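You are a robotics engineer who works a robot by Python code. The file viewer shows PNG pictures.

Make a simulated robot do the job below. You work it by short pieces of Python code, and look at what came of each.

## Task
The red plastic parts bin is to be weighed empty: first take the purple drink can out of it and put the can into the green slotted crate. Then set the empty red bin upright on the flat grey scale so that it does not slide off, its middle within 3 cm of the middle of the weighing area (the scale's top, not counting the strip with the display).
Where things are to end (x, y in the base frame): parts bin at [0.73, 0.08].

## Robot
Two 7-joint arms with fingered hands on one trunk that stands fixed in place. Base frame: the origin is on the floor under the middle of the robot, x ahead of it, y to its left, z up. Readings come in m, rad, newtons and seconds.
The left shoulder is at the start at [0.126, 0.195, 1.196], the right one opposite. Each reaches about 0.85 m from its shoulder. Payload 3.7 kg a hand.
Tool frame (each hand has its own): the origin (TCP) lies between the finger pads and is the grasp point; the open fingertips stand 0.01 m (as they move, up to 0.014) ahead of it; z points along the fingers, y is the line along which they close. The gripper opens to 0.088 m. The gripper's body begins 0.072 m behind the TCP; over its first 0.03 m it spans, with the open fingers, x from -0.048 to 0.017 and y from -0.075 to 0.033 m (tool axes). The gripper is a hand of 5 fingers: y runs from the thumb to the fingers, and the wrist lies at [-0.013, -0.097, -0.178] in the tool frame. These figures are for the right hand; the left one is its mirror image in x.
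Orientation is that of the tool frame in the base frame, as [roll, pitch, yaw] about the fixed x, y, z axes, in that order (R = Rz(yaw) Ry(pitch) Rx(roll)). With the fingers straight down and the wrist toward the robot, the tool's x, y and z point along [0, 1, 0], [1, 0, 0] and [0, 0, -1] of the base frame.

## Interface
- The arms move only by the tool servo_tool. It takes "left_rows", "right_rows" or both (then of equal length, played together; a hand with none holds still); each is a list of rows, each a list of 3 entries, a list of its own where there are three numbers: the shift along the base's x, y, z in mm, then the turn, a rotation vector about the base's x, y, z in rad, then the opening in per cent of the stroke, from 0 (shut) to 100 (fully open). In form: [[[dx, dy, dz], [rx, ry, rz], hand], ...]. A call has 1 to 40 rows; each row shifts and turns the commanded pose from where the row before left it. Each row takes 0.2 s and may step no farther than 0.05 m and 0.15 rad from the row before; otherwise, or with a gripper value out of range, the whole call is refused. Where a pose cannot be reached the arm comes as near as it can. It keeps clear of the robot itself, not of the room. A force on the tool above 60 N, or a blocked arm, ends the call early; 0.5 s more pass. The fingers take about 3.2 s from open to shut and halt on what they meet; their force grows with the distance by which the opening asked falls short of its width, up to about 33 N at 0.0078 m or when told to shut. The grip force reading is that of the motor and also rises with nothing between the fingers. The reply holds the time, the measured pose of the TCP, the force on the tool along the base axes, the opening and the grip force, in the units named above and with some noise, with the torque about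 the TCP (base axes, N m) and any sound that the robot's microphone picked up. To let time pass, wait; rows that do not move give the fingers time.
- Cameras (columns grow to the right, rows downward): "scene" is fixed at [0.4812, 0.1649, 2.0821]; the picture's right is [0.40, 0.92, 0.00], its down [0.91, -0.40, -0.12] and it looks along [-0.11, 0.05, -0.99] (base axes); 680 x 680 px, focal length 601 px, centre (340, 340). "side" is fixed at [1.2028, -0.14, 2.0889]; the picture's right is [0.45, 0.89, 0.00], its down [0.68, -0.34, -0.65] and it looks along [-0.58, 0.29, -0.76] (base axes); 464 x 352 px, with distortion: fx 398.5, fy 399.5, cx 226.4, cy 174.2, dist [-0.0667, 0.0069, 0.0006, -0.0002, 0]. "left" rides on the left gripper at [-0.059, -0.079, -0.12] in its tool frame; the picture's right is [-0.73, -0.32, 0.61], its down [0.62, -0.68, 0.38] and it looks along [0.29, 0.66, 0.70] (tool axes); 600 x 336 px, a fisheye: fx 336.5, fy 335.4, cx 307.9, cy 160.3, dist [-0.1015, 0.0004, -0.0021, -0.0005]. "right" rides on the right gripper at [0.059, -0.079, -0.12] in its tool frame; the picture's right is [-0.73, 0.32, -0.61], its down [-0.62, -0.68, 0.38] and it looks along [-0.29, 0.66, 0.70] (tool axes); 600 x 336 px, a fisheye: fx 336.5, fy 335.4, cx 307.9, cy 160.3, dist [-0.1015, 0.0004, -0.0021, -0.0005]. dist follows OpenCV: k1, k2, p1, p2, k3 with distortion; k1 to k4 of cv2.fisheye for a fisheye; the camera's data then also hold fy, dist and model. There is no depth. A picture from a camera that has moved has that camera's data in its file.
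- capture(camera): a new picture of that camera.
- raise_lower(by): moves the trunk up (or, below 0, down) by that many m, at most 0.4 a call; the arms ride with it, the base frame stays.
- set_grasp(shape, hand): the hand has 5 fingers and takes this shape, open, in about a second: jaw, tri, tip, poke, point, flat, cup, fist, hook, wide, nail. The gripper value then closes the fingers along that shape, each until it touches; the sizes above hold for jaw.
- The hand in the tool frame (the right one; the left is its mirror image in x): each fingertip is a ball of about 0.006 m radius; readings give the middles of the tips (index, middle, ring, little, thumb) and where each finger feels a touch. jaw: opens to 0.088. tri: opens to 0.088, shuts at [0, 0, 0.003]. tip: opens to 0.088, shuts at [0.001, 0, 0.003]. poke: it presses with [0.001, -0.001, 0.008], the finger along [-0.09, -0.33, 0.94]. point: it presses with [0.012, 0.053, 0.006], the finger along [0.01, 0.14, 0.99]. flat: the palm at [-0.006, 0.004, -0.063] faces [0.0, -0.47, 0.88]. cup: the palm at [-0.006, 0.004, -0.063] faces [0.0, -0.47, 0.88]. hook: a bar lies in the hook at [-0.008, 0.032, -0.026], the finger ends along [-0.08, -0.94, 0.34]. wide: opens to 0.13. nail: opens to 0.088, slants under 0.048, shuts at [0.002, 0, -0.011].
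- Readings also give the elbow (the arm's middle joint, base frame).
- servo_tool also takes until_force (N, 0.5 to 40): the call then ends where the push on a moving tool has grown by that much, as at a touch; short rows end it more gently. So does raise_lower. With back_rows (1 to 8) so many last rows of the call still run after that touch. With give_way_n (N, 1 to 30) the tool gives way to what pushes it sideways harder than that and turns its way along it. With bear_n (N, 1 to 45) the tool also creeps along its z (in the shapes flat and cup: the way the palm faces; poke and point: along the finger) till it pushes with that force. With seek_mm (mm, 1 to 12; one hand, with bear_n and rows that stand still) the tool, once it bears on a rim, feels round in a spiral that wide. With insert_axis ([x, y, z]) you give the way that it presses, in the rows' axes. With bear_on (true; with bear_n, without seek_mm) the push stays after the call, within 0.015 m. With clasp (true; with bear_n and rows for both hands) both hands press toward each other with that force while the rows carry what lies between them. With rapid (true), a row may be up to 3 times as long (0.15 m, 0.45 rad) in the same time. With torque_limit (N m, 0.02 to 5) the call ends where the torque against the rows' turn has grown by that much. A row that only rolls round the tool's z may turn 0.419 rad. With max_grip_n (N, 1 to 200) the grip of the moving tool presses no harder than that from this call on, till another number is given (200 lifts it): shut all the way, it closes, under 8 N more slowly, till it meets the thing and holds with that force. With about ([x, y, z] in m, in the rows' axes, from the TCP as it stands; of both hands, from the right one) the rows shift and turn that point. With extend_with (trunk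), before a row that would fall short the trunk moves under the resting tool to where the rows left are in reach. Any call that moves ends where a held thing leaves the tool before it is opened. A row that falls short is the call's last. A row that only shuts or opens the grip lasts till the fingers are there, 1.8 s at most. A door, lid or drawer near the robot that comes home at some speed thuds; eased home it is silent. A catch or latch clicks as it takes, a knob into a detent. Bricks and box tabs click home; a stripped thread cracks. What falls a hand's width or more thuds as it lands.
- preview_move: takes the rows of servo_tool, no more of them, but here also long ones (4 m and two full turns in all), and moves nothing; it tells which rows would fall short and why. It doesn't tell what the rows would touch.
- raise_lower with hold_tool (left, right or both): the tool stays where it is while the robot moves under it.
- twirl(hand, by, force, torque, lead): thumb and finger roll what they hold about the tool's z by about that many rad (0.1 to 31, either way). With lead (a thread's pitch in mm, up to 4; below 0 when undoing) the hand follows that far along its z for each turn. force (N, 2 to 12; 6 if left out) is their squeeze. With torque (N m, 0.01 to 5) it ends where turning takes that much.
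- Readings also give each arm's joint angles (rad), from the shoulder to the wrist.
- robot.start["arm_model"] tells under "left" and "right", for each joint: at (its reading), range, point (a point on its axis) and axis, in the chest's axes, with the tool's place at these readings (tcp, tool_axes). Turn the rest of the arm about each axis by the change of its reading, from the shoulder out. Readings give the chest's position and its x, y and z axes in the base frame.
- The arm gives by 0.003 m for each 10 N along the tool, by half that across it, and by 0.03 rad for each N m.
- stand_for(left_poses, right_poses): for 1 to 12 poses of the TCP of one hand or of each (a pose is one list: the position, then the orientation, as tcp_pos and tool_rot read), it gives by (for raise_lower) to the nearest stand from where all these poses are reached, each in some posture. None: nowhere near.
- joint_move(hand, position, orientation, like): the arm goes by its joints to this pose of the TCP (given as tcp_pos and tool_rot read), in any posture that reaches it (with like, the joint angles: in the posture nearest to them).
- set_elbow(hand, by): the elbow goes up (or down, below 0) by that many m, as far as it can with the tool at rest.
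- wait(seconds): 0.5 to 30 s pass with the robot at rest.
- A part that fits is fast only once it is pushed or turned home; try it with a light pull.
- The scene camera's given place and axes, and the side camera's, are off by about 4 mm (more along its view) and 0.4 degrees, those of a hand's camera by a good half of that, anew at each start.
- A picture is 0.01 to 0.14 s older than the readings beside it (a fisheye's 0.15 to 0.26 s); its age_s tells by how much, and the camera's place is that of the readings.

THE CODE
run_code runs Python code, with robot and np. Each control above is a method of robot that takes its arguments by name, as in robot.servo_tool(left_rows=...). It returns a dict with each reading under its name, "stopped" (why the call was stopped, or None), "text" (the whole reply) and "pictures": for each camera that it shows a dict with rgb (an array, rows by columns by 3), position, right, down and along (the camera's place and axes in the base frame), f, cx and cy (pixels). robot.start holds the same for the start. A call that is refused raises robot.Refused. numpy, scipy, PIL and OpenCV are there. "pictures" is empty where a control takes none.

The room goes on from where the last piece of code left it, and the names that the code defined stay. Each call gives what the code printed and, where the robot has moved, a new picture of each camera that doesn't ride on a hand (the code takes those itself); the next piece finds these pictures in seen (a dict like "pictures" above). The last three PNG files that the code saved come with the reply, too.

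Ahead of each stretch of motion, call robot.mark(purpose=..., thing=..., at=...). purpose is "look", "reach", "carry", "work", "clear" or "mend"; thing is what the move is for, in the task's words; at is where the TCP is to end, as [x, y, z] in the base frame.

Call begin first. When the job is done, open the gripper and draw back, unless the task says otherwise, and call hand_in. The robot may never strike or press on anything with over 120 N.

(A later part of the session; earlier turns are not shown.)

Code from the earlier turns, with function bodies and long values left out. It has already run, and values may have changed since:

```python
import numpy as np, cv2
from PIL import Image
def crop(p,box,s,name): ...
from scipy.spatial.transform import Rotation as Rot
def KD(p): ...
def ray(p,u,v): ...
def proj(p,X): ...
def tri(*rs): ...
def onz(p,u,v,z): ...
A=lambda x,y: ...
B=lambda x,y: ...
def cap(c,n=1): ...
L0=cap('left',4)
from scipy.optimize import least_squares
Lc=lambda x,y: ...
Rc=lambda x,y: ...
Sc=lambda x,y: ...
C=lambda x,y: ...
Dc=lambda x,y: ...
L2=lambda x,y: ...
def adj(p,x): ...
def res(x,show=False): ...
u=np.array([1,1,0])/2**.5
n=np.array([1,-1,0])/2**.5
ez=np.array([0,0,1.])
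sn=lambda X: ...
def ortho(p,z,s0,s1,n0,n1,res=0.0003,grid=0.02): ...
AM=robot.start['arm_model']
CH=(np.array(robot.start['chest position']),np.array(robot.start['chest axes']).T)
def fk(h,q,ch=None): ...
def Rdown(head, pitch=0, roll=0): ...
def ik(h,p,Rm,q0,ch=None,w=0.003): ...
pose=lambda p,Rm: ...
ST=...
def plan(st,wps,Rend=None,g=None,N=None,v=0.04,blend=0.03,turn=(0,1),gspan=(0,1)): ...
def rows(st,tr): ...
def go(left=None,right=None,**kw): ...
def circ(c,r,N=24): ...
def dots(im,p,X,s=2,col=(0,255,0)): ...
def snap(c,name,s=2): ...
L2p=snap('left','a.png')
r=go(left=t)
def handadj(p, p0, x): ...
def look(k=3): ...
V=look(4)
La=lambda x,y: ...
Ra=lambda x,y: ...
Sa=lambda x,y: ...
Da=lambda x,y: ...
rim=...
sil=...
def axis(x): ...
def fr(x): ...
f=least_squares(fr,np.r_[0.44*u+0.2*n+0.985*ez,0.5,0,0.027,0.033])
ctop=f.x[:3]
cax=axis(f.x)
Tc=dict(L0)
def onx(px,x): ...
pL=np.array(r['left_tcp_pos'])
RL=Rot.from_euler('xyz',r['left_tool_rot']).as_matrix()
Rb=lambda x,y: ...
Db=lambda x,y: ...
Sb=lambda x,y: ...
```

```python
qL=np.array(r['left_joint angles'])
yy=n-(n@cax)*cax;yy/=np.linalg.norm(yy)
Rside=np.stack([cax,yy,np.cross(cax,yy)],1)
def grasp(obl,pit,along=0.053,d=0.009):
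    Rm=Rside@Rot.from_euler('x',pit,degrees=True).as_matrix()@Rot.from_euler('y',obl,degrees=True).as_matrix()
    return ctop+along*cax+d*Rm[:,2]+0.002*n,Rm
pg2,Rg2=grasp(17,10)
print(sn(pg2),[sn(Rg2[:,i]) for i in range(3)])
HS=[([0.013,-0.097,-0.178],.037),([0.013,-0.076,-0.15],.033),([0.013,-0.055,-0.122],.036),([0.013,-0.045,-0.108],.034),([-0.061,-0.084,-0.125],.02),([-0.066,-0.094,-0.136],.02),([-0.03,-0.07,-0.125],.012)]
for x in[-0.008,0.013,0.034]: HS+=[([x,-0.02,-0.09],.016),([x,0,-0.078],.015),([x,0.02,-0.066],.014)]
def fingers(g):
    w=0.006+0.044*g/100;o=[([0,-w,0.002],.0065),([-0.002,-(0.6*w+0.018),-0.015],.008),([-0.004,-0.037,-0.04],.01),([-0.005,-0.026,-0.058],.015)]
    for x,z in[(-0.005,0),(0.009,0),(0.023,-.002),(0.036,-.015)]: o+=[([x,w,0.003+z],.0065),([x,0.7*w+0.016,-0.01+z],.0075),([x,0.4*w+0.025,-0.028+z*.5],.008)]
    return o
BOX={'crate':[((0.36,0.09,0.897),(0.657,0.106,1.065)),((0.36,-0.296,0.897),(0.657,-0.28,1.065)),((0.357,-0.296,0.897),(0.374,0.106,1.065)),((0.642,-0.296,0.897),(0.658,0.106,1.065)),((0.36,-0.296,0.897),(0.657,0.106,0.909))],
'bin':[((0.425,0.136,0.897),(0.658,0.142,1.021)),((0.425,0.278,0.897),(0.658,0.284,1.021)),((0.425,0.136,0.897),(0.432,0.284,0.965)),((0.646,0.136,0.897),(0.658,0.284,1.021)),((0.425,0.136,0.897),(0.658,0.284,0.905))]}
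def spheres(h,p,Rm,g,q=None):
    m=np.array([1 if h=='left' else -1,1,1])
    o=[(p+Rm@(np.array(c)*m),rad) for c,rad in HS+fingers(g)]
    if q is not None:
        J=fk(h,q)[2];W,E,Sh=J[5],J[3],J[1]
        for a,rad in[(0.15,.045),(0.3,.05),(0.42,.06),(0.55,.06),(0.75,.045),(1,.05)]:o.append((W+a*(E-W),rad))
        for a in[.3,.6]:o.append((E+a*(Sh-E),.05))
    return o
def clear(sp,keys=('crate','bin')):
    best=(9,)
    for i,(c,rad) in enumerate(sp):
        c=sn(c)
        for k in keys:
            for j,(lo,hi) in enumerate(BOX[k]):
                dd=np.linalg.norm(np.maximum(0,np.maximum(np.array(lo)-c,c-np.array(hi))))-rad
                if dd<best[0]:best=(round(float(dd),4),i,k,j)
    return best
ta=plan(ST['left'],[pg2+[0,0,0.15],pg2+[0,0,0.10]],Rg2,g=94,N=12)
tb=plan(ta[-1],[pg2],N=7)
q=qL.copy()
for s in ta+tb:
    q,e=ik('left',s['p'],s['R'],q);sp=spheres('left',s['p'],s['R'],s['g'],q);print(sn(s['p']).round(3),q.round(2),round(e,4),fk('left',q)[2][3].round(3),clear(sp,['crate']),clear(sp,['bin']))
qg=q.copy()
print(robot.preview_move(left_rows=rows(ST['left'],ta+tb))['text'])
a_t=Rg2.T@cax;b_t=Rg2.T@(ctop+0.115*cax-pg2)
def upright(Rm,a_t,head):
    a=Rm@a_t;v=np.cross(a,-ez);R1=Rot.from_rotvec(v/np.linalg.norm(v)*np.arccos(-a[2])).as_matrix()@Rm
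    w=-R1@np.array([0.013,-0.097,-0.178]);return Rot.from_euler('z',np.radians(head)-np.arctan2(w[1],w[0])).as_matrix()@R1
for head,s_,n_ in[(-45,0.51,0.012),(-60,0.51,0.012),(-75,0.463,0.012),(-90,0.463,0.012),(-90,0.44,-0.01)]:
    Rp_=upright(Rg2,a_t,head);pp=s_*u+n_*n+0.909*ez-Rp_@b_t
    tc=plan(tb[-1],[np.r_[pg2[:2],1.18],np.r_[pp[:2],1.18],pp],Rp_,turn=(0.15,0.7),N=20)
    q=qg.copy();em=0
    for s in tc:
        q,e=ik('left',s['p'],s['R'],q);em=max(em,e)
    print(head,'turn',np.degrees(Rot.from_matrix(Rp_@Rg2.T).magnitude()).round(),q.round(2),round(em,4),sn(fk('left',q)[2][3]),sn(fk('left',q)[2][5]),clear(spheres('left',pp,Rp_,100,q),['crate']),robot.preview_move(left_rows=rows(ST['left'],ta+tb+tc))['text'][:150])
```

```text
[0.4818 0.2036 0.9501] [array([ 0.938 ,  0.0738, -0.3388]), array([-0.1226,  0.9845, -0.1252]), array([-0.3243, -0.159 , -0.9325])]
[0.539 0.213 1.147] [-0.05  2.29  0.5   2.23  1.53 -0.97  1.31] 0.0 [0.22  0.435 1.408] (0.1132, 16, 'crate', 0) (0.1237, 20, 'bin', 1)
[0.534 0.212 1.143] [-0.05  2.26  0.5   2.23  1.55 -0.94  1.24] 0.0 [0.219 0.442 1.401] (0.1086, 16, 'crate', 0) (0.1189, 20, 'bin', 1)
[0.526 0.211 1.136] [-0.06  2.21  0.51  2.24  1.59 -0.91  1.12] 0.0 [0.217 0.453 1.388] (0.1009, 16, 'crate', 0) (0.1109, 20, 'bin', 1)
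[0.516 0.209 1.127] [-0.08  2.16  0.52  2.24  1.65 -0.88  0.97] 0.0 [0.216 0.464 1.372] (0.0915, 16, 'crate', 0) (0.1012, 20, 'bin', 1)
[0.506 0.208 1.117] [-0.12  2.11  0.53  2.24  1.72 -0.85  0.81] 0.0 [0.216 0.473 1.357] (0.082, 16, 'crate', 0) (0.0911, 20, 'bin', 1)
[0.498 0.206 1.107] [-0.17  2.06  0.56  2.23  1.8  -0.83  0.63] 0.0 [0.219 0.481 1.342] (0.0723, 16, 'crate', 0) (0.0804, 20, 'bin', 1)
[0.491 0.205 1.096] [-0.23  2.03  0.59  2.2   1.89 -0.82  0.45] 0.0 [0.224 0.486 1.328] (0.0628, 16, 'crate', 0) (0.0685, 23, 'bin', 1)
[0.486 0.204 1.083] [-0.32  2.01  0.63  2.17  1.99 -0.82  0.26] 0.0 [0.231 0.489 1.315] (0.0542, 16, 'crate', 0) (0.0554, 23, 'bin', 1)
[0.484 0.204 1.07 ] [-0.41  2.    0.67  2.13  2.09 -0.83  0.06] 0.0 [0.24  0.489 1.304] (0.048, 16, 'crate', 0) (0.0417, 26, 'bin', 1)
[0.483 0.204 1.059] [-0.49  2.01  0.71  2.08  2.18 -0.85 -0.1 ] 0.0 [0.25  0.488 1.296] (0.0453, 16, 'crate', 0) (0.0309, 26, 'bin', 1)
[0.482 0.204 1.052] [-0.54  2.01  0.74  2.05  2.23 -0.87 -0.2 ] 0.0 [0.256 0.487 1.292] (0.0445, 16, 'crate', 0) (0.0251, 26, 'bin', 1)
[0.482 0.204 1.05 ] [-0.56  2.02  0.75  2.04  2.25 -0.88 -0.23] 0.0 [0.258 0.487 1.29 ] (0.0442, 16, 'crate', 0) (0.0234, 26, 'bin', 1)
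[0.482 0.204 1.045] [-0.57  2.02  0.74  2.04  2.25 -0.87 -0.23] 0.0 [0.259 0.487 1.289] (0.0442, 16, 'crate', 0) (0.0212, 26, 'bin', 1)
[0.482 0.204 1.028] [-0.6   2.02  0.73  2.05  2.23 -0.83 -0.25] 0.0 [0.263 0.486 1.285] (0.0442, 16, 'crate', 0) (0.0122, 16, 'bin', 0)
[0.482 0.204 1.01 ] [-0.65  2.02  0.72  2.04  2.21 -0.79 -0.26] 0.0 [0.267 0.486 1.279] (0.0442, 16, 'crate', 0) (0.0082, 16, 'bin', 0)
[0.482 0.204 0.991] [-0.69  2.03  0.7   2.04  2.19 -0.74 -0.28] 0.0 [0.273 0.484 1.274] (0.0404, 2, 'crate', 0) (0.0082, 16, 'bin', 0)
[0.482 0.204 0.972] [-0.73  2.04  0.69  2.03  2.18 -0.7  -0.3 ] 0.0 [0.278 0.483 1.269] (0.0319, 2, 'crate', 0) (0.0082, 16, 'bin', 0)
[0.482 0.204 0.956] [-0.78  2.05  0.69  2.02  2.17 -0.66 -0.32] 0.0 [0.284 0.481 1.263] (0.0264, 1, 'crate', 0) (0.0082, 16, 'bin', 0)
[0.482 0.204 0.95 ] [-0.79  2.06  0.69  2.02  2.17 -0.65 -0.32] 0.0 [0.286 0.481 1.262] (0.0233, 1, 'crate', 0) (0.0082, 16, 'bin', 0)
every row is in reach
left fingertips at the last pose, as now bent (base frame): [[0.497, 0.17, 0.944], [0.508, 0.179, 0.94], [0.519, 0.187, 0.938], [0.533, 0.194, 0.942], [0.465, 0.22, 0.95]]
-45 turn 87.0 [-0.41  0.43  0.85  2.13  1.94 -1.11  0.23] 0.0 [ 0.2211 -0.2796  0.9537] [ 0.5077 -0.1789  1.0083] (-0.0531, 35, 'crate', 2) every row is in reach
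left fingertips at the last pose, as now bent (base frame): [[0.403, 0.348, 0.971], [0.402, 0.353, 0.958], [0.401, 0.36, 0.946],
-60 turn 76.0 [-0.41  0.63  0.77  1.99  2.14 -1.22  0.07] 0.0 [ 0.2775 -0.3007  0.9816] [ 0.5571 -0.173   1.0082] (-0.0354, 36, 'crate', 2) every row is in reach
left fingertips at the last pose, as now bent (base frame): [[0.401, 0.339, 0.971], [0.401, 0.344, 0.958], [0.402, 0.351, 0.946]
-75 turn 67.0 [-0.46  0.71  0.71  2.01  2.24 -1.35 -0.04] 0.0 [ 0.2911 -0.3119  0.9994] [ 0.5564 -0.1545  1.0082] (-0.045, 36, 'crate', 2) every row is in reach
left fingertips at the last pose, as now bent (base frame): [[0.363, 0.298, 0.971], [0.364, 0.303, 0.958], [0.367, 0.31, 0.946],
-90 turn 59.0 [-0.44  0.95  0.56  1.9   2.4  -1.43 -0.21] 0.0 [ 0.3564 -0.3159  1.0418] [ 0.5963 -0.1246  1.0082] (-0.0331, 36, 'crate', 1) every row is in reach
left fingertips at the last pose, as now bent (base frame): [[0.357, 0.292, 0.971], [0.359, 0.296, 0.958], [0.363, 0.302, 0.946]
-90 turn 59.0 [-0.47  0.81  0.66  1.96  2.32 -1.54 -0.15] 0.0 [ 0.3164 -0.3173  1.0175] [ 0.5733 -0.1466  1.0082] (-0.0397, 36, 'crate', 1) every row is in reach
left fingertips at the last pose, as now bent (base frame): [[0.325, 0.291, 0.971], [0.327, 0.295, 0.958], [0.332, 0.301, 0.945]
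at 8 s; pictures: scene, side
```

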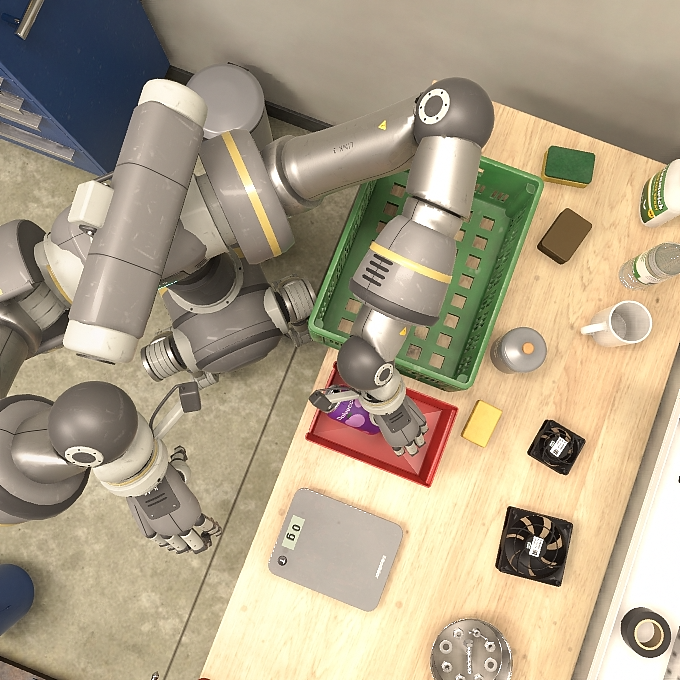

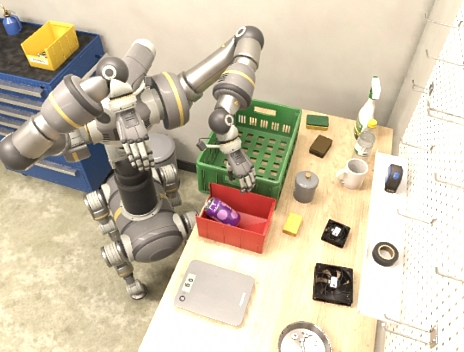

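```python
def ik_high(h,p,Rm,q0,ch=None):
    rg=np.array(AM[h]['range']);q0=np.clip(q0,rg[:,0]+0.061,rg[:,1]-0.061)
    def f(q):
        a,b,J=fk(h,q,ch);return np.r_[a-p,0.2*Rot.from_matrix(b@Rm.T).as_rotvec(),0.03*(J[3][2]-1.6)]
    s=least_squares(f,q0,bounds=(rg[:,0]+0.06,rg[:,1]-0.06),max_nfev=80)
    return s.x,np.linalg.norm(s.fun[:6])
for obl in[17,28,38,48]:
    pg_,Rg_=grasp(obl,10);q0,e=ik('left',pg_,Rg_,qg);print('obl',obl,q0.round(2),round(e,4),clear(spheres('left',pg_,Rg_,94,q0),['crate']),clear(spheres('left',pg_,Rg_,94,q0),['bin']))
    a_=Rg_.T@cax;b_=Rg_.T@(ctop+0.115*cax-pg_)
    for head,s_,n_ in[(-15,0.558,0.012),(-30,0.558,0.012),(-45,0.51,0.012),(-60,0.51,0.012)]:
        Rp_=upright(Rg_,a_,head);pp=s_*u+n_*n+0.909*ez-Rp_@b_
        tc=plan(dict(p=pg_,R=Rg_,g=50),[np.r_[pg_[:2],1.18],np.r_[pp[:2],1.18],pp],Rp_,turn=(0.15,0.7),N=12)
        q=q0.copy()
        for s in tc: q,e=ik('left',s['p'],s['R'],q)
        qh,eh=ik_high('left',pp,Rp_,q)
        print('  ',head,'auto',sn(fk('left',q)[2][3]).round(2),clear(spheres('left',pp,Rp_,100,q),['crate'])[:2],'high',qh.round(2),round(eh,3),sn(fk('left',qh)[2][3]).round(2),clear(spheres('left',pp,Rp_,100,qh),['crate'])[:2])
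```

```text
obl 17 [-0.79  2.06  0.69  2.02  2.17 -0.65 -0.32] 0.0 (0.0233, 1, 'crate', 0) (0.0082, 16, 'bin', 0)
   -15 auto [ 0.18 -0.27  0.95] (-0.0473, 33) high [-1.09  0.87  0.75  2.3   1.65  0.15  0.77] 0.0 [ 0.28 -0.37  1.13] (-0.0492, 35)
   -30 auto [ 0.22 -0.28  0.95] (-0.053, 35) high [-0.98  0.88  0.79  2.15  2.8  -0.32 -0.41] 0.001 [ 0.29 -0.37  1.11] (-0.0585, 35)
   -45 auto [ 0.22 -0.29  0.96] (-0.054, 35) high [-1.06  0.9   0.82  2.14  2.8  -0.57 -0.47] 0.001 [ 0.3  -0.37  1.13] (-0.0504, 35)
   -60 auto [ 0.28 -0.31  0.99] (-0.037, 36) high [-1.02  1.05  0.81  1.99  2.8  -0.83 -0.48] 0.001 [ 0.34 -0.36  1.13] (-0.0462, 35)
obl 28 [-0.67  2.09  0.58  2.13  1.86 -0.55 -0.11] 0.0001 (0.018, 4, 'crate', 0) (0.0084, 16, 'bin', 0)
   -15 auto [ 0.2  -0.25  0.93] (-0.055, 34) high [-1.09  0.86  0.86  2.36  0.41 -0.16  1.96] 0.0 [ 0.28 -0.37  1.13] (-0.041, 34)
   -30 auto [ 0.23 -0.27  0.94] (-0.06, 35) high [-1.09  0.92  0.92  2.21  2.33 -0.26  0.01] 0.0 [ 0.3  -0.37  1.14] (-0.0312, 35)
   -45 auto [ 0.23 -0.27  0.95] (-0.0588, 35) high [-1.09  0.9   0.93  2.2   2.47 -0.53 -0.22] 0.0 [ 0.3  -0.37  1.14] (-0.032, 35)
   -60 auto [ 0.28 -0.29  0.98] (-0.0385, 36) high [-1.09  1.05  0.94  2.06  2.6  -0.77 -0.39] 0.0 [ 0.34 -0.36  1.15] (-0.0257, 35)
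obl 38 [-0.74  2.03  0.69  2.23  1.44 -0.63  0.17] 0.0002 (0.0091, 4, 'crate', 0) (0.0086, 16, 'bin', 0)
   -15 auto [ 0.22 -0.28  0.95] (-0.06, 34) high [-1.09  0.88  0.95  2.4   0.76 -0.35  1.56] 0.0 [ 0.29 -0.37  1.14] (-0.0237, 34)
   -30 auto [ 0.25 -0.29  0.97] (-0.06, 35) high [-1.09  0.94  1.    2.25  1.78 -0.36  0.49] 0.0 [ 0.31 -0.37  1.14] (-0.0172, 35)
   -45 auto [ 0.25 -0.29  0.97] (-0.06, 35) high [-1.09  0.91  1.    2.26  2.13 -0.56  0.03] 0.0 [ 0.3  -0.37  1.14] (-0.0188, 35)
   -60 auto [ 0.29 -0.31  1.  ] (-0.045, 36) high [-1.09  1.04  1.02  2.12  2.36 -0.77 -0.25] 0.0 [ 0.34 -0.36  1.15] (-0.0124, 35)
obl 48 [-0.86  1.99  0.83  2.32  1.11 -0.76  0.35] 0.0002 (-0.0011, 5, 'crate', 0) (0.0089, 16, 'bin', 0)
   -15 auto [ 0.26 -0.31  0.99] (-0.0588, 35) high [-1.09  0.93  1.02  2.42  0.88 -0.53  1.39] 0.0 [ 0.3  -0.37  1.14] (-0.007, 35)
   -30 auto [ 0.28 -0.31  1.  ] (-0.0482, 35) high [-1.09  0.97  1.07  2.28  1.53 -0.5   0.65] 0.0 [ 0.32 -0.37  1.15] (-0.0031, 35)
   -45 auto [ 0.27 -0.31  1.  ] (-0.058, 35) high [-1.09  0.93  1.07  2.3   1.87 -0.63  0.19] 0.0 [ 0.31 -0.37  1.14] (-0.0055, 35)
   -60 auto [ 0.31 -0.32  1.02] (-0.045, 36) high [-1.09  1.05  1.08  2.18  2.14 -0.79 -0.16] 0.0 [ 0.34 -0.36  1.15] (0.0008, 35)
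at 8 s; pictures: none, as the robot has not moved
```

```python
CH2=(CH[0]+[0,0,0.2],CH[1])
for obl in[17,28]:
    pg_,Rg_=grasp(obl,10);q0,e=ik('left',pg_,Rg_,qg);print('obl',obl)
    a_=Rg_.T@cax;b_=Rg_.T@(ctop+0.115*cax-pg_)
    for head,s_,n_ in[(-15,0.558,0.012),(-30,0.558,0.012),(-45,0.51,0.012),(-60,0.51,0.012),(-75,0.463,0.012),(100,0.558,-0.16)]:
        Rp_=upright(Rg_,a_,head);pp=s_*u+n_*n+0.909*ez-Rp_@b_
        tc=plan(dict(p=pg_+[0,0,0.2],R=Rg_,g=50),[np.r_[pp[:2],1.18],pp],Rp_,turn=(0,0.6),N=12)
        q=q0.copy()
        for s in tc: q,e=ik('left',s['p'],s['R'],q,CH2)
        qh,eh=ik_high('left',pp,Rp_,q,CH2)
        CH_,CH=CH,CH2
        print('  ',head,'auto',q.round(2),round(e,3),sn(fk('left',q)[2][3]).round(2),clear(spheres('left',pp,Rp_,100,q),['crate'])[:2],'high',round(eh,3),sn(fk('left',qh)[2][3]).round(2),clear(spheres('left',pp,Rp_,100,qh)[32:],['crate'])[:2])
        CH=CH_
```

```text
obl 17
   -15 auto [-0.37  0.31  0.46  1.72  2.18 -0.49 -0.4 ] 0.0 [ 0.19 -0.24  1.13] (-0.0504, 34) high 0.0 [ 0.23 -0.29  1.16] (-0.0518, 2)
   -30 auto [-0.36  0.52  0.37  1.58  2.36 -0.69 -0.52] 0.0 [ 0.25 -0.27  1.15] (-0.0402, 35) high 0.0 [ 0.29 -0.3   1.18] (-0.0182, 3)
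   -45 auto [-0.4   0.6   0.31  1.57  2.4  -0.88 -0.59] 0.0 [ 0.27 -0.29  1.16] (-0.0306, 35) high 0.0 [ 0.31 -0.31  1.21] (-0.0073, 2)
   -60 auto [-0.29  0.79  0.14  1.42  2.49 -1.07 -0.67] 0.0 [ 0.33 -0.29  1.18] (-0.0003, 35) high 0.0 [ 0.37 -0.3   1.22] (0.004, 2)
   -75 auto [-0.26  0.86  0.02  1.45  2.45 -1.2  -0.72] 0.0 [ 0.35 -0.29  1.19] (0.0094, 35) high 0.0 [ 0.4  -0.29  1.24] (0.0195, 2)
   100 auto [-1.12  2.3  -0.    2.06  1.05 -1.36 -1.54] 0.078 [ 0.56 -0.07  1.41] (0.0219, 29) high 0.083 [ 0.56 -0.09  1.41] (0.109, 0)
obl 28
   -15 auto [-0.4   0.33  0.47  1.82  1.7  -0.45 -0.03] 0.0 [ 0.19 -0.25  1.13] (-0.0448, 34) high 0.001 [ 0.26 -0.31  1.19] (-0.0201, 2)
   -30 auto [-0.37  0.49  0.44  1.69  1.97 -0.65 -0.28] 0.0 [ 0.24 -0.27  1.15] (-0.0302, 34) high 0.001 [ 0.31 -0.32  1.22] (0.0112, 2)
   -45 auto [-0.41  0.55  0.41  1.69  2.06 -0.85 -0.42] 0.0 [ 0.25 -0.29  1.16] (-0.0245, 34) high 0.0 [ 0.33 -0.33  1.24] (0.0136, 2)
   -60 auto [-0.33  0.72  0.28  1.55  2.18 -1.02 -0.55] 0.0 [ 0.31 -0.29  1.18] (0.007, 35) high 0.0 [ 0.38 -0.31  1.25] (0.0246, 2)
   -75 auto [-0.33  0.79  0.18  1.58  2.19 -1.15 -0.64] 0.0 [ 0.32 -0.29  1.19] (0.0171, 35) high 0.0 [ 0.41 -0.3   1.27] (0.0399, 2)
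   100 auto [-1.12  2.27 -0.    2.06  1.01 -1.31 -1.66] 0.056 [ 0.56 -0.08  1.41] (0.0251, 29) high 0.061 [ 0.56 -0.09  1.41] (0.1078, 0)
at 8 s; pictures: none, as the robot has not moved
```

```python
pg2,Rg2=grasp(17,10)
robot.mark(purpose='mend',thing='purple drink can',at=[float(x) for x in pg2])
ta=plan(ST['left'],[pg2+[0,0,0.14],pg2+[0,0,0.075]],Rg2,g=95,N=12)
r=go(left=ta,max_grip_n=25)
V=look(3)
def cancirc(c,a,rad,N=24):
    e1=np.cross(a,[0.3,0.1,1]);e1/=np.linalg.norm(e1);e2=np.cross(a,e1);t=np.linspace(0,2*np.pi,N,endpoint=False)[:,None]
    return c+rad*(np.cos(t)*e1+np.sin(t)*e2)
im=cv2.resize(V['L']['rgb'],None,fx=2,fy=2,interpolation=cv2.INTER_CUBIC)
dots(im,V['L'],cancirc(ctop,cax,0.0275));dots(im,V['L'],np.r_[cancirc(ctop+0.053*cax,cax,0.033),cancirc(ctop+0.105*cax,cax,0.033)],col=(255,255,0))
dots(im,V['L'],pg2+np.array(r['left_fingertips'])@Rg2.T,col=(0,255,255))
Image.fromarray(im).save('a.png');crop(V['R'],(0,90,130,260),7,'b.png')
print([sn(x) for x in pg2+np.array(r['left_fingertips'])@Rg2.T])
```

```text
None
time: 11.0
left_tcp_pos: [0.4848, 0.1978, 1.0234]
left_tool_rot: [-3.007, 0.347, 0.704]
left_ft_force: [0.3, -0.9, 0.0]
left_ft_torque: [-0.04, -0.02, -0.01]
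left_opening: 0.0798
left_grip_force: 0.2
left_shape: jaw
left_fingertips: [[-0.0062, 0.0481, 0.0031], [0.0093, 0.0463, 0.0033], [0.023, 0.0477, -0.0008], [0.0366, 0.0474, -0.015], [0.0, -0.0489, 0.0023]]
left_joint angles: [-0.6, 2.021, 0.709, 2.047, 2.232, -0.817, -0.262]
left_elbow: [0.2634, 0.4875, 1.2852]
right_tcp_pos: [0.4979, -0.0165, 1.3734]
right_tool_rot: [-3.141, 0.001, 1.571]
right_ft_force: [0.4, 0.8, -0.3]
right_ft_torque: [-0.03, 0.03, -0.01]
right_opening: 0.0874
right_grip_force: 0.0
right_shape: jaw
right_fingertips: [[0.0053, 0.0492, 0.002], [-0.0081, 0.0507, 0.0026], [-0.0227, 0.0504, 0.0002], [-0.0356, 0.0476, -0.0156], [0.0004, -0.0504, 0.0007]]
right_joint angles: [2.463, 0.382, -1.197, 1.644, -1.552, 1.941, -1.878]
right_elbow: [0.3754, -0.2952, 1.393]
left joints allow a turn about the tool's z of: [2.793, -2.967]
trunk travel left (down, up): [-0.216, 0.2]
chest position: [0.1051, 0.0001, 1.201]
chest axes: [[0.9671, 0.0, -0.2545], [0.0, 1.0, -0.0001], [0.2545, 0.0001, 0.9671]]
[array([0.4691, 0.2501, 0.9433]), array([0.4838, 0.2494, 0.9381]), array([0.4978, 0.2524, 0.9371]), array([0.5152, 0.2554, 0.9457]), array([0.487 , 0.1551, 0.9541])]
at 11 s; pictures: scene, side, a.png, b.png
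```

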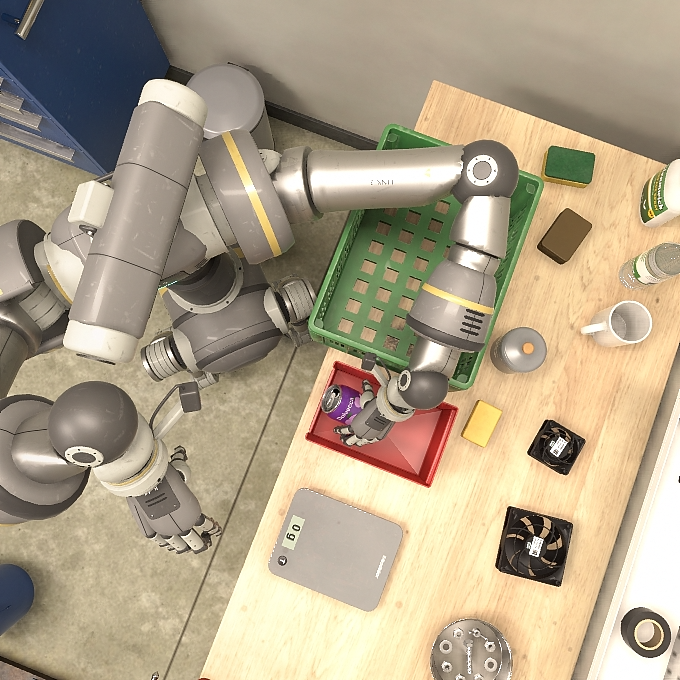

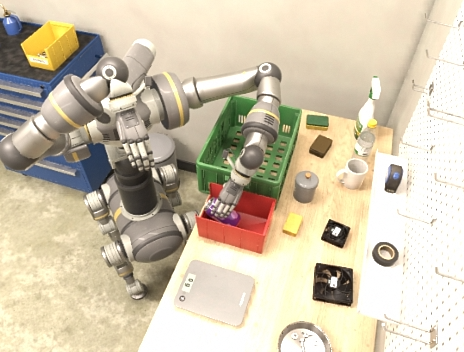

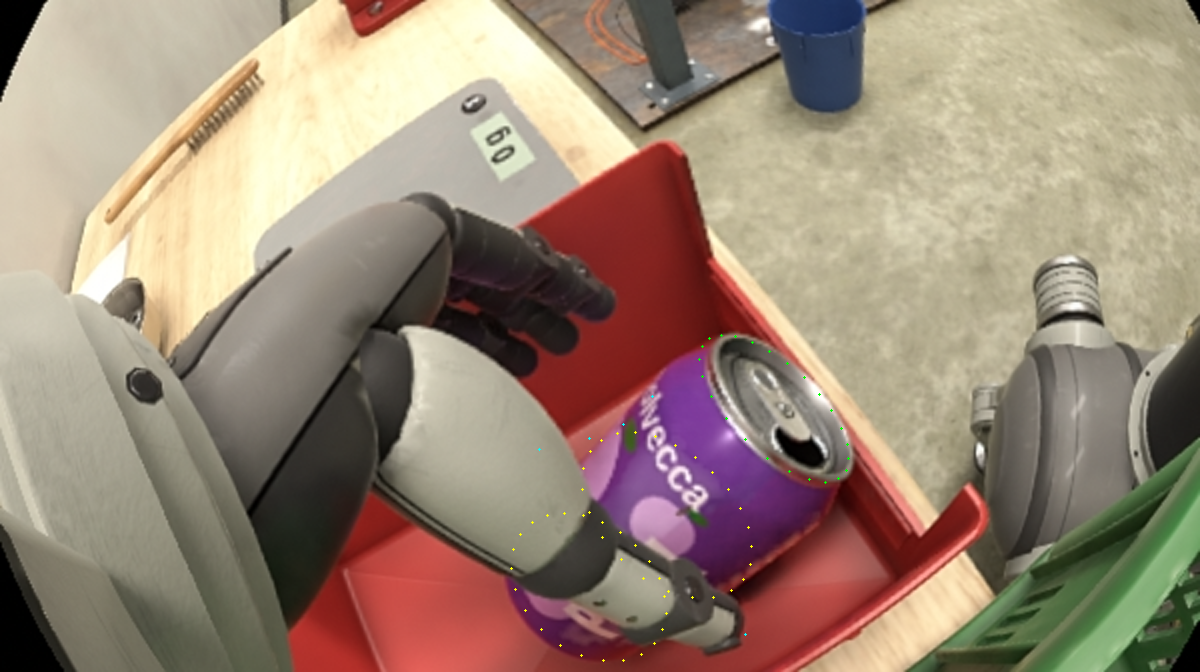

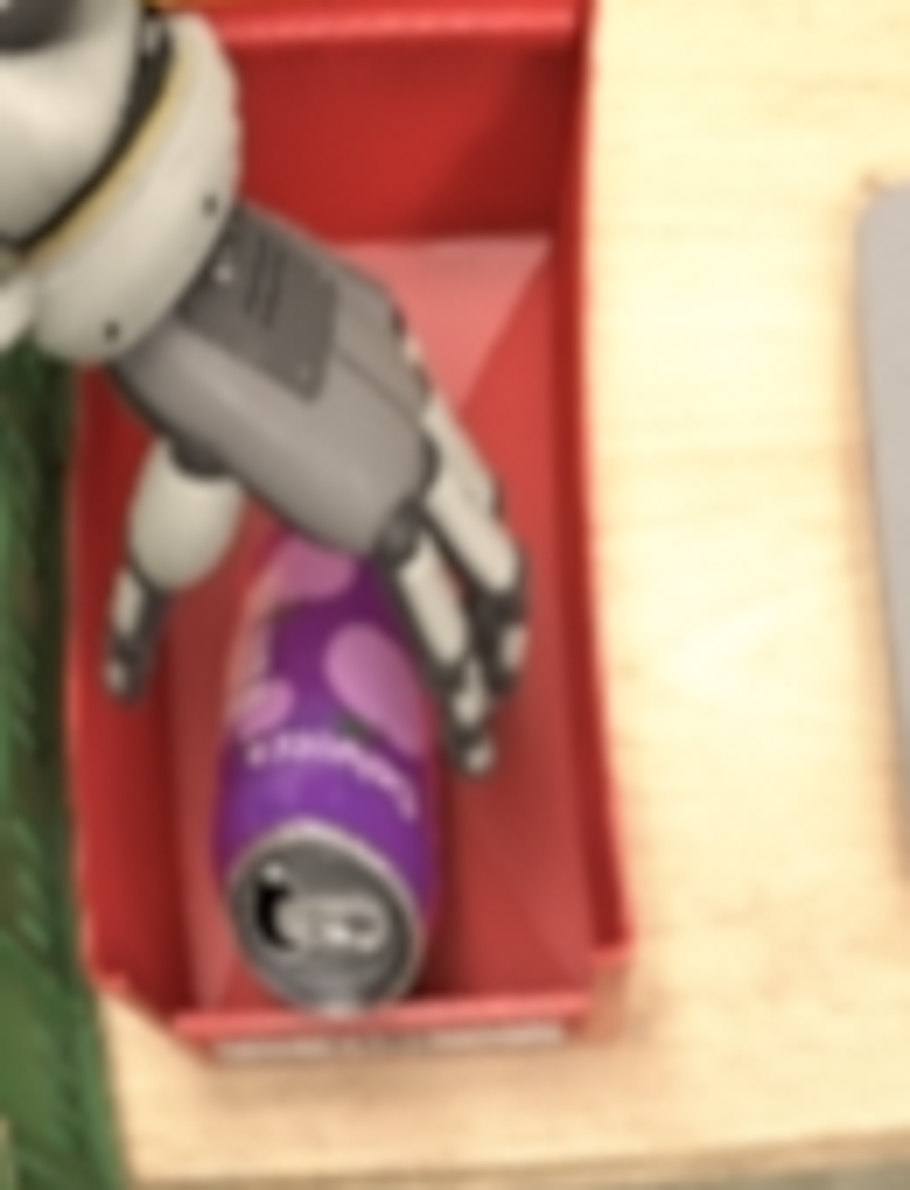

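```python
robot.mark(purpose='mend',thing='purple drink can',at=[float(x) for x in pg2])
r=go(left=plan(ST['left'],[pg2-0.0005*n],N=7),until_force=6)
if not r['stopped']:
    s=dict(ST['left'],g=58.);r=go(left=[s,s,s,s],max_grip_n=25)
snap('left','a.png');crop(cap('right',2),(0,90,130,260),7,'b.png')
```

```text
None
time: 14.5
left_tcp_pos: [0.4828, 0.1961, 0.9488]
left_tool_rot: [-3.007, 0.347, 0.706]
left_ft_force: [-0.6, -0.9, 0.0]
left_ft_torque: [0.0, -0.02, 0.01]
left_opening: 0.0799
left_grip_force: 0.0
left_shape: jaw
left_fingertips: [[-0.0062, 0.0481, 0.0031], [0.0093, 0.0463, 0.0033], [0.023, 0.0477, -0.0008], [0.0366, 0.0474, -0.015], [0.0, -0.0489, 0.0023]]
left_joint angles: [-0.778, 2.058, 0.667, 2.026, 2.173, -0.642, -0.33]
left_elbow: [0.2865, 0.4778, 1.2618]
right_tcp_pos: [0.4978, -0.0166, 1.3734]
right_tool_rot: [-3.141, 0.001, 1.571]
right_ft_force: [-0.4, 0.0, 0.0]
right_ft_torque: [0.02, 0.03, 0.02]
right_opening: 0.0874
right_grip_force: 0.1
right_shape: jaw
right_fingertips: [[0.0053, 0.0492, 0.002], [-0.0081, 0.0507, 0.0026], [-0.0227, 0.0504, 0.0002], [-0.0356, 0.0476, -0.0156], [0.0004, -0.0504, 0.0007]]
right_joint angles: [2.463, 0.382, -1.197, 1.644, -1.552, 1.941, -1.878]
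right_elbow: [0.3754, -0.2952, 1.393]
left joints allow a turn about the tool's z of: [2.443, -0.524]
trunk travel left (down, up): [-0.216, 0.2]
chest position: [0.105, 0.0, 1.201]
chest axes: [[0.9671, 0.0, -0.2544], [0.0, 1.0, 0.0], [0.2544, 0.0, 0.9671]]
None
time: 16.4
left_tcp_pos: [0.4828, 0.196, 0.9489]
left_tool_rot: [-3.007, 0.347, 0.706]
left_ft_force: [0.0, 0.2, 0.1]
left_mean force: [-0.02, 0.13, 0.06]
left_ft_torque: [0.02, 0.0, 0.0]
left_opening: 0.0581
left_grip_force: 20.5
left_shape: jaw
left_fingertips: [[-0.0047, 0.0365, 0.0045], [0.0094, 0.0335, 0.0028], [0.0228, 0.0351, 0.0], [0.0363, 0.0368, -0.0108], [0.0003, -0.0333, 0.0032]]
left_touch: [[-0.0058, 0.0328, -0.0174], [0.0104, 0.0301, 0.0024], [0.0233, 0.0313, -0.0008], [0.0371, 0.0284, -0.0224], [-0.0008, -0.0316, -0.0147]]
left_joint angles: [-0.778, 2.058, 0.667, 2.026, 2.173, -0.642, -0.33]
left_elbow: [0.2865, 0.4778, 1.2618]
right_tcp_pos: [0.4979, -0.0166, 1.3734]
right_tool_rot: [-3.139, 0.001, 1.571]
right_ft_force: [0.4, -0.4, 1.1]
right_mean force: [0.03, 0.1, -0.02]
right_ft_torque: [-0.02, 0.0, 0.04]
right_opening: 0.0874
right_grip_force: 0.0
right_shape: jaw
right_fingertips: [[0.0053, 0.0492, 0.002], [-0.0081, 0.0507, 0.0026], [-0.0227, 0.0504, 0.0002], [-0.0356, 0.0476, -0.0156], [0.0004, -0.0504, 0.0007]]
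right_joint angles: [2.463, 0.382, -1.197, 1.644, -1.552, 1.941, -1.878]
right_elbow: [0.3754, -0.2952, 1.393]
left joints allow a turn about the tool's z of: [2.443, -0.524]
trunk travel left (down, up): [-0.216, 0.2]
chest position: [0.105, 0.0, 1.201]
chest axes: [[0.9671, 0.0, -0.2545], [0.0, 1.0, 0.0], [0.2545, 0.0, 0.9671]]
at 16 s; pictures: scene, side, a.png, b.png
```

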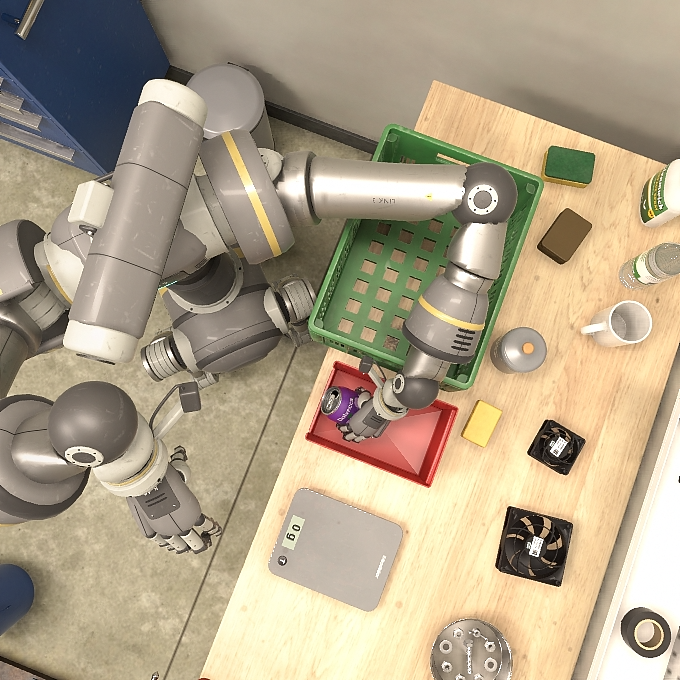

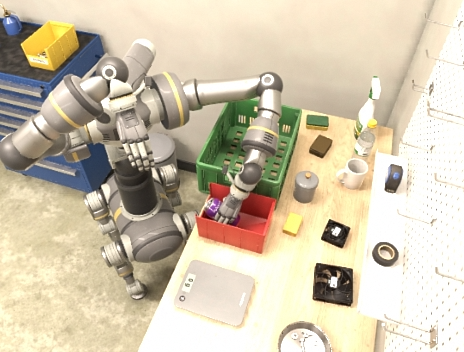

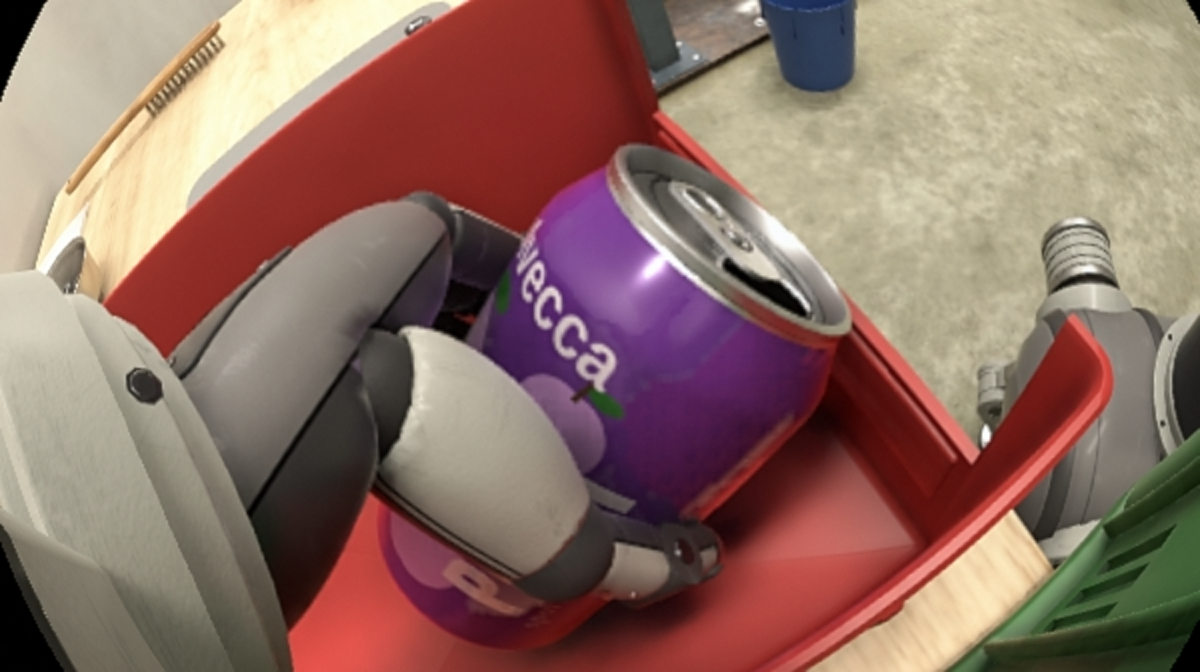

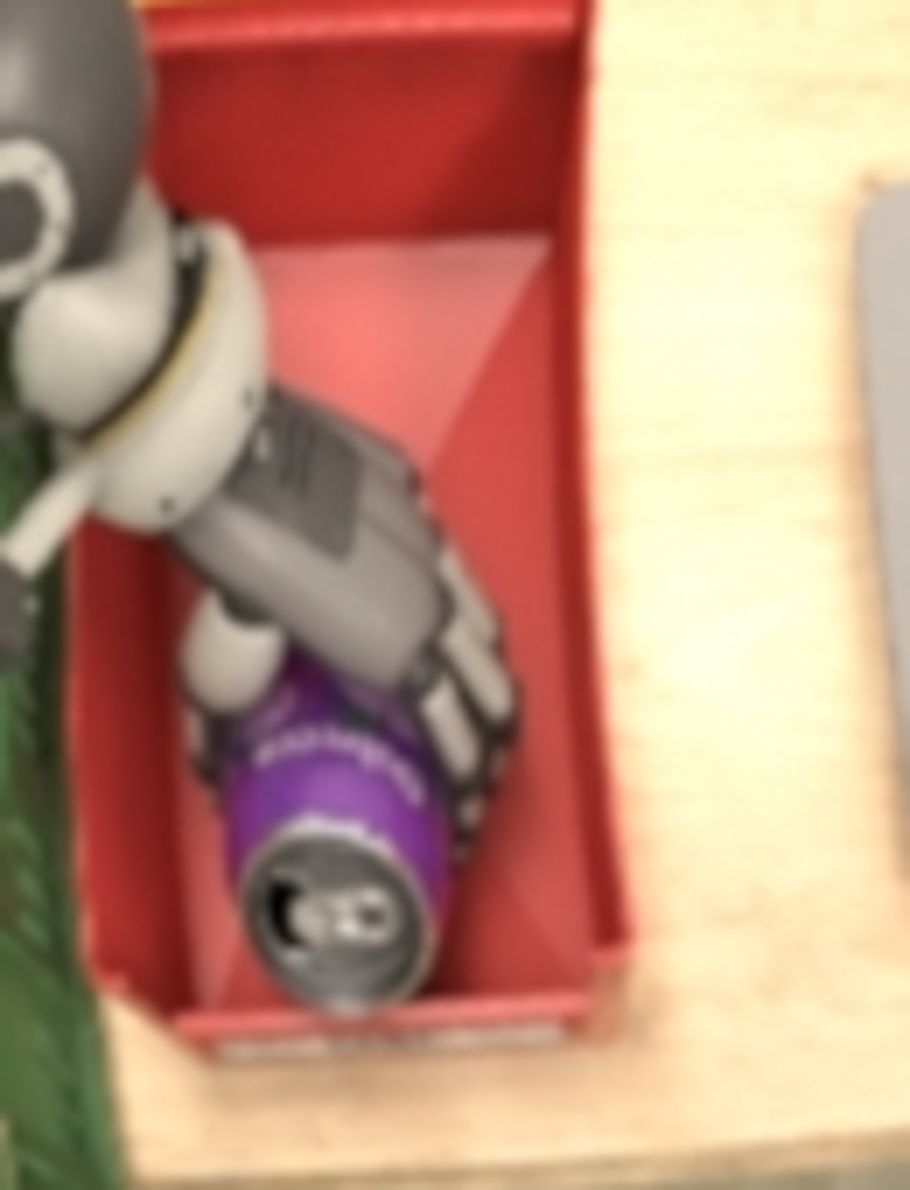

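```python
robot.mark(purpose='carry',thing='purple drink can',at=[0.34,0.42,0.95])
def brief(r):
    print('\n'.join(l for l in r['text'].split('\n') if not l.startswith(('right_','chest','trunk'))))
Lg=cap('left',2)
r=go(left=plan(ST['left'],[ST['left']['p']+[0,0,0.025]],N=4))
La1=snap('left','a.png')
r=robot.wait(seconds=1.0);brief(r)
La2=snap('left','b.png')
```

```text
None
time: 17.7
left_tcp_pos: [0.4829, 0.1967, 0.9743]
left_tool_rot: [-3.007, 0.347, 0.706]
left_ft_force: [0.1, -0.7, 0.1]
left_ft_torque: [-0.02, -0.01, 0.04]
left_opening: 0.0544
left_grip_force: 13.1
left_shape: jaw
left_fingertips: [[-0.0062, 0.035, 0.0045], [0.0089, 0.0336, 0.0039], [0.0224, 0.0359, -0.0003], [0.0363, 0.0368, -0.0108], [0.0013, -0.0321, 0.0018]]
left_touch: [[-0.0075, 0.0341, -0.017], [0.0099, 0.0302, 0.0026], [0.0244, 0.0323, -0.0014], [0.0369, 0.0298, -0.0216], [0.0004, -0.0322, -0.0155]]
left_joint angles: [-0.716, 2.042, 0.677, 2.039, 2.187, -0.7, -0.304]
left_elbow: [0.2741, 0.4838, 1.2711]
right_tcp_pos: [0.4978, -0.0165, 1.3733]
right_tool_rot: [-3.139, 0.001, 1.571]
right_ft_force: [-1.0, 0.3, 0.2]
right_ft_torque: [0.0, -0.01, 0.01]
right_opening: 0.0874
right_grip_force: 0.1
right_shape: jaw
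right_fingertips: [[0.0053, 0.0492, 0.002], [-0.0081, 0.0507, 0.0026], [-0.0227, 0.0504, 0.0002], [-0.0356, 0.0476, -0.0156], [0.0004, -0.0504, 0.0007]]
right_joint angles: [2.463, 0.382, -1.197, 1.644, -1.552, 1.941, -1.878]
right_elbow: [0.3754, -0.2952, 1.393]
left joints allow a turn about the tool's z of: [2.967, -2.967]
trunk travel left (down, up): [-0.216, 0.2]
chest position: [0.105, 0.0, 1.201]
chest axes: [[0.9671, 0.0, -0.2545], [0.0, 1.0, 0.0], [0.2545, 0.0, 0.9671]]
time: 18.7
left_tcp_pos: [0.483, 0.1967, 0.974]
left_tool_rot: [-3.007, 0.347, 0.706]
left_ft_force: [1.3, 0.1, 0.3]
left_mean force: [0.07, -0.06, -0.15]
left_ft_torque: [0.0, 0.01, 0.0]
left_opening: 0.0525
left_grip_force: 18.8
left_shape: jaw
left_fingertips: [[-0.0058, 0.0343, 0.0033], [0.0084, 0.0338, 0.0027], [0.0224, 0.0359, -0.0003], [0.0363, 0.0368, -0.0108], [0.0004, -0.0314, 0.0024]]
left_touch: [[-0.0065, 0.0347, -0.0184], [0.0092, 0.0305, 0.0016], [0.0233, 0.0324, -0.0016], [0.0375, 0.0294, -0.0224], [0.0003, -0.0265, -0.0003]]
left_joint angles: [-0.716, 2.042, 0.677, 2.039, 2.187, -0.7, -0.304]
left_elbow: [0.2797, 0.4837, 1.2738]
at 19 s; pictures: scene, side, a.png, b.png
```

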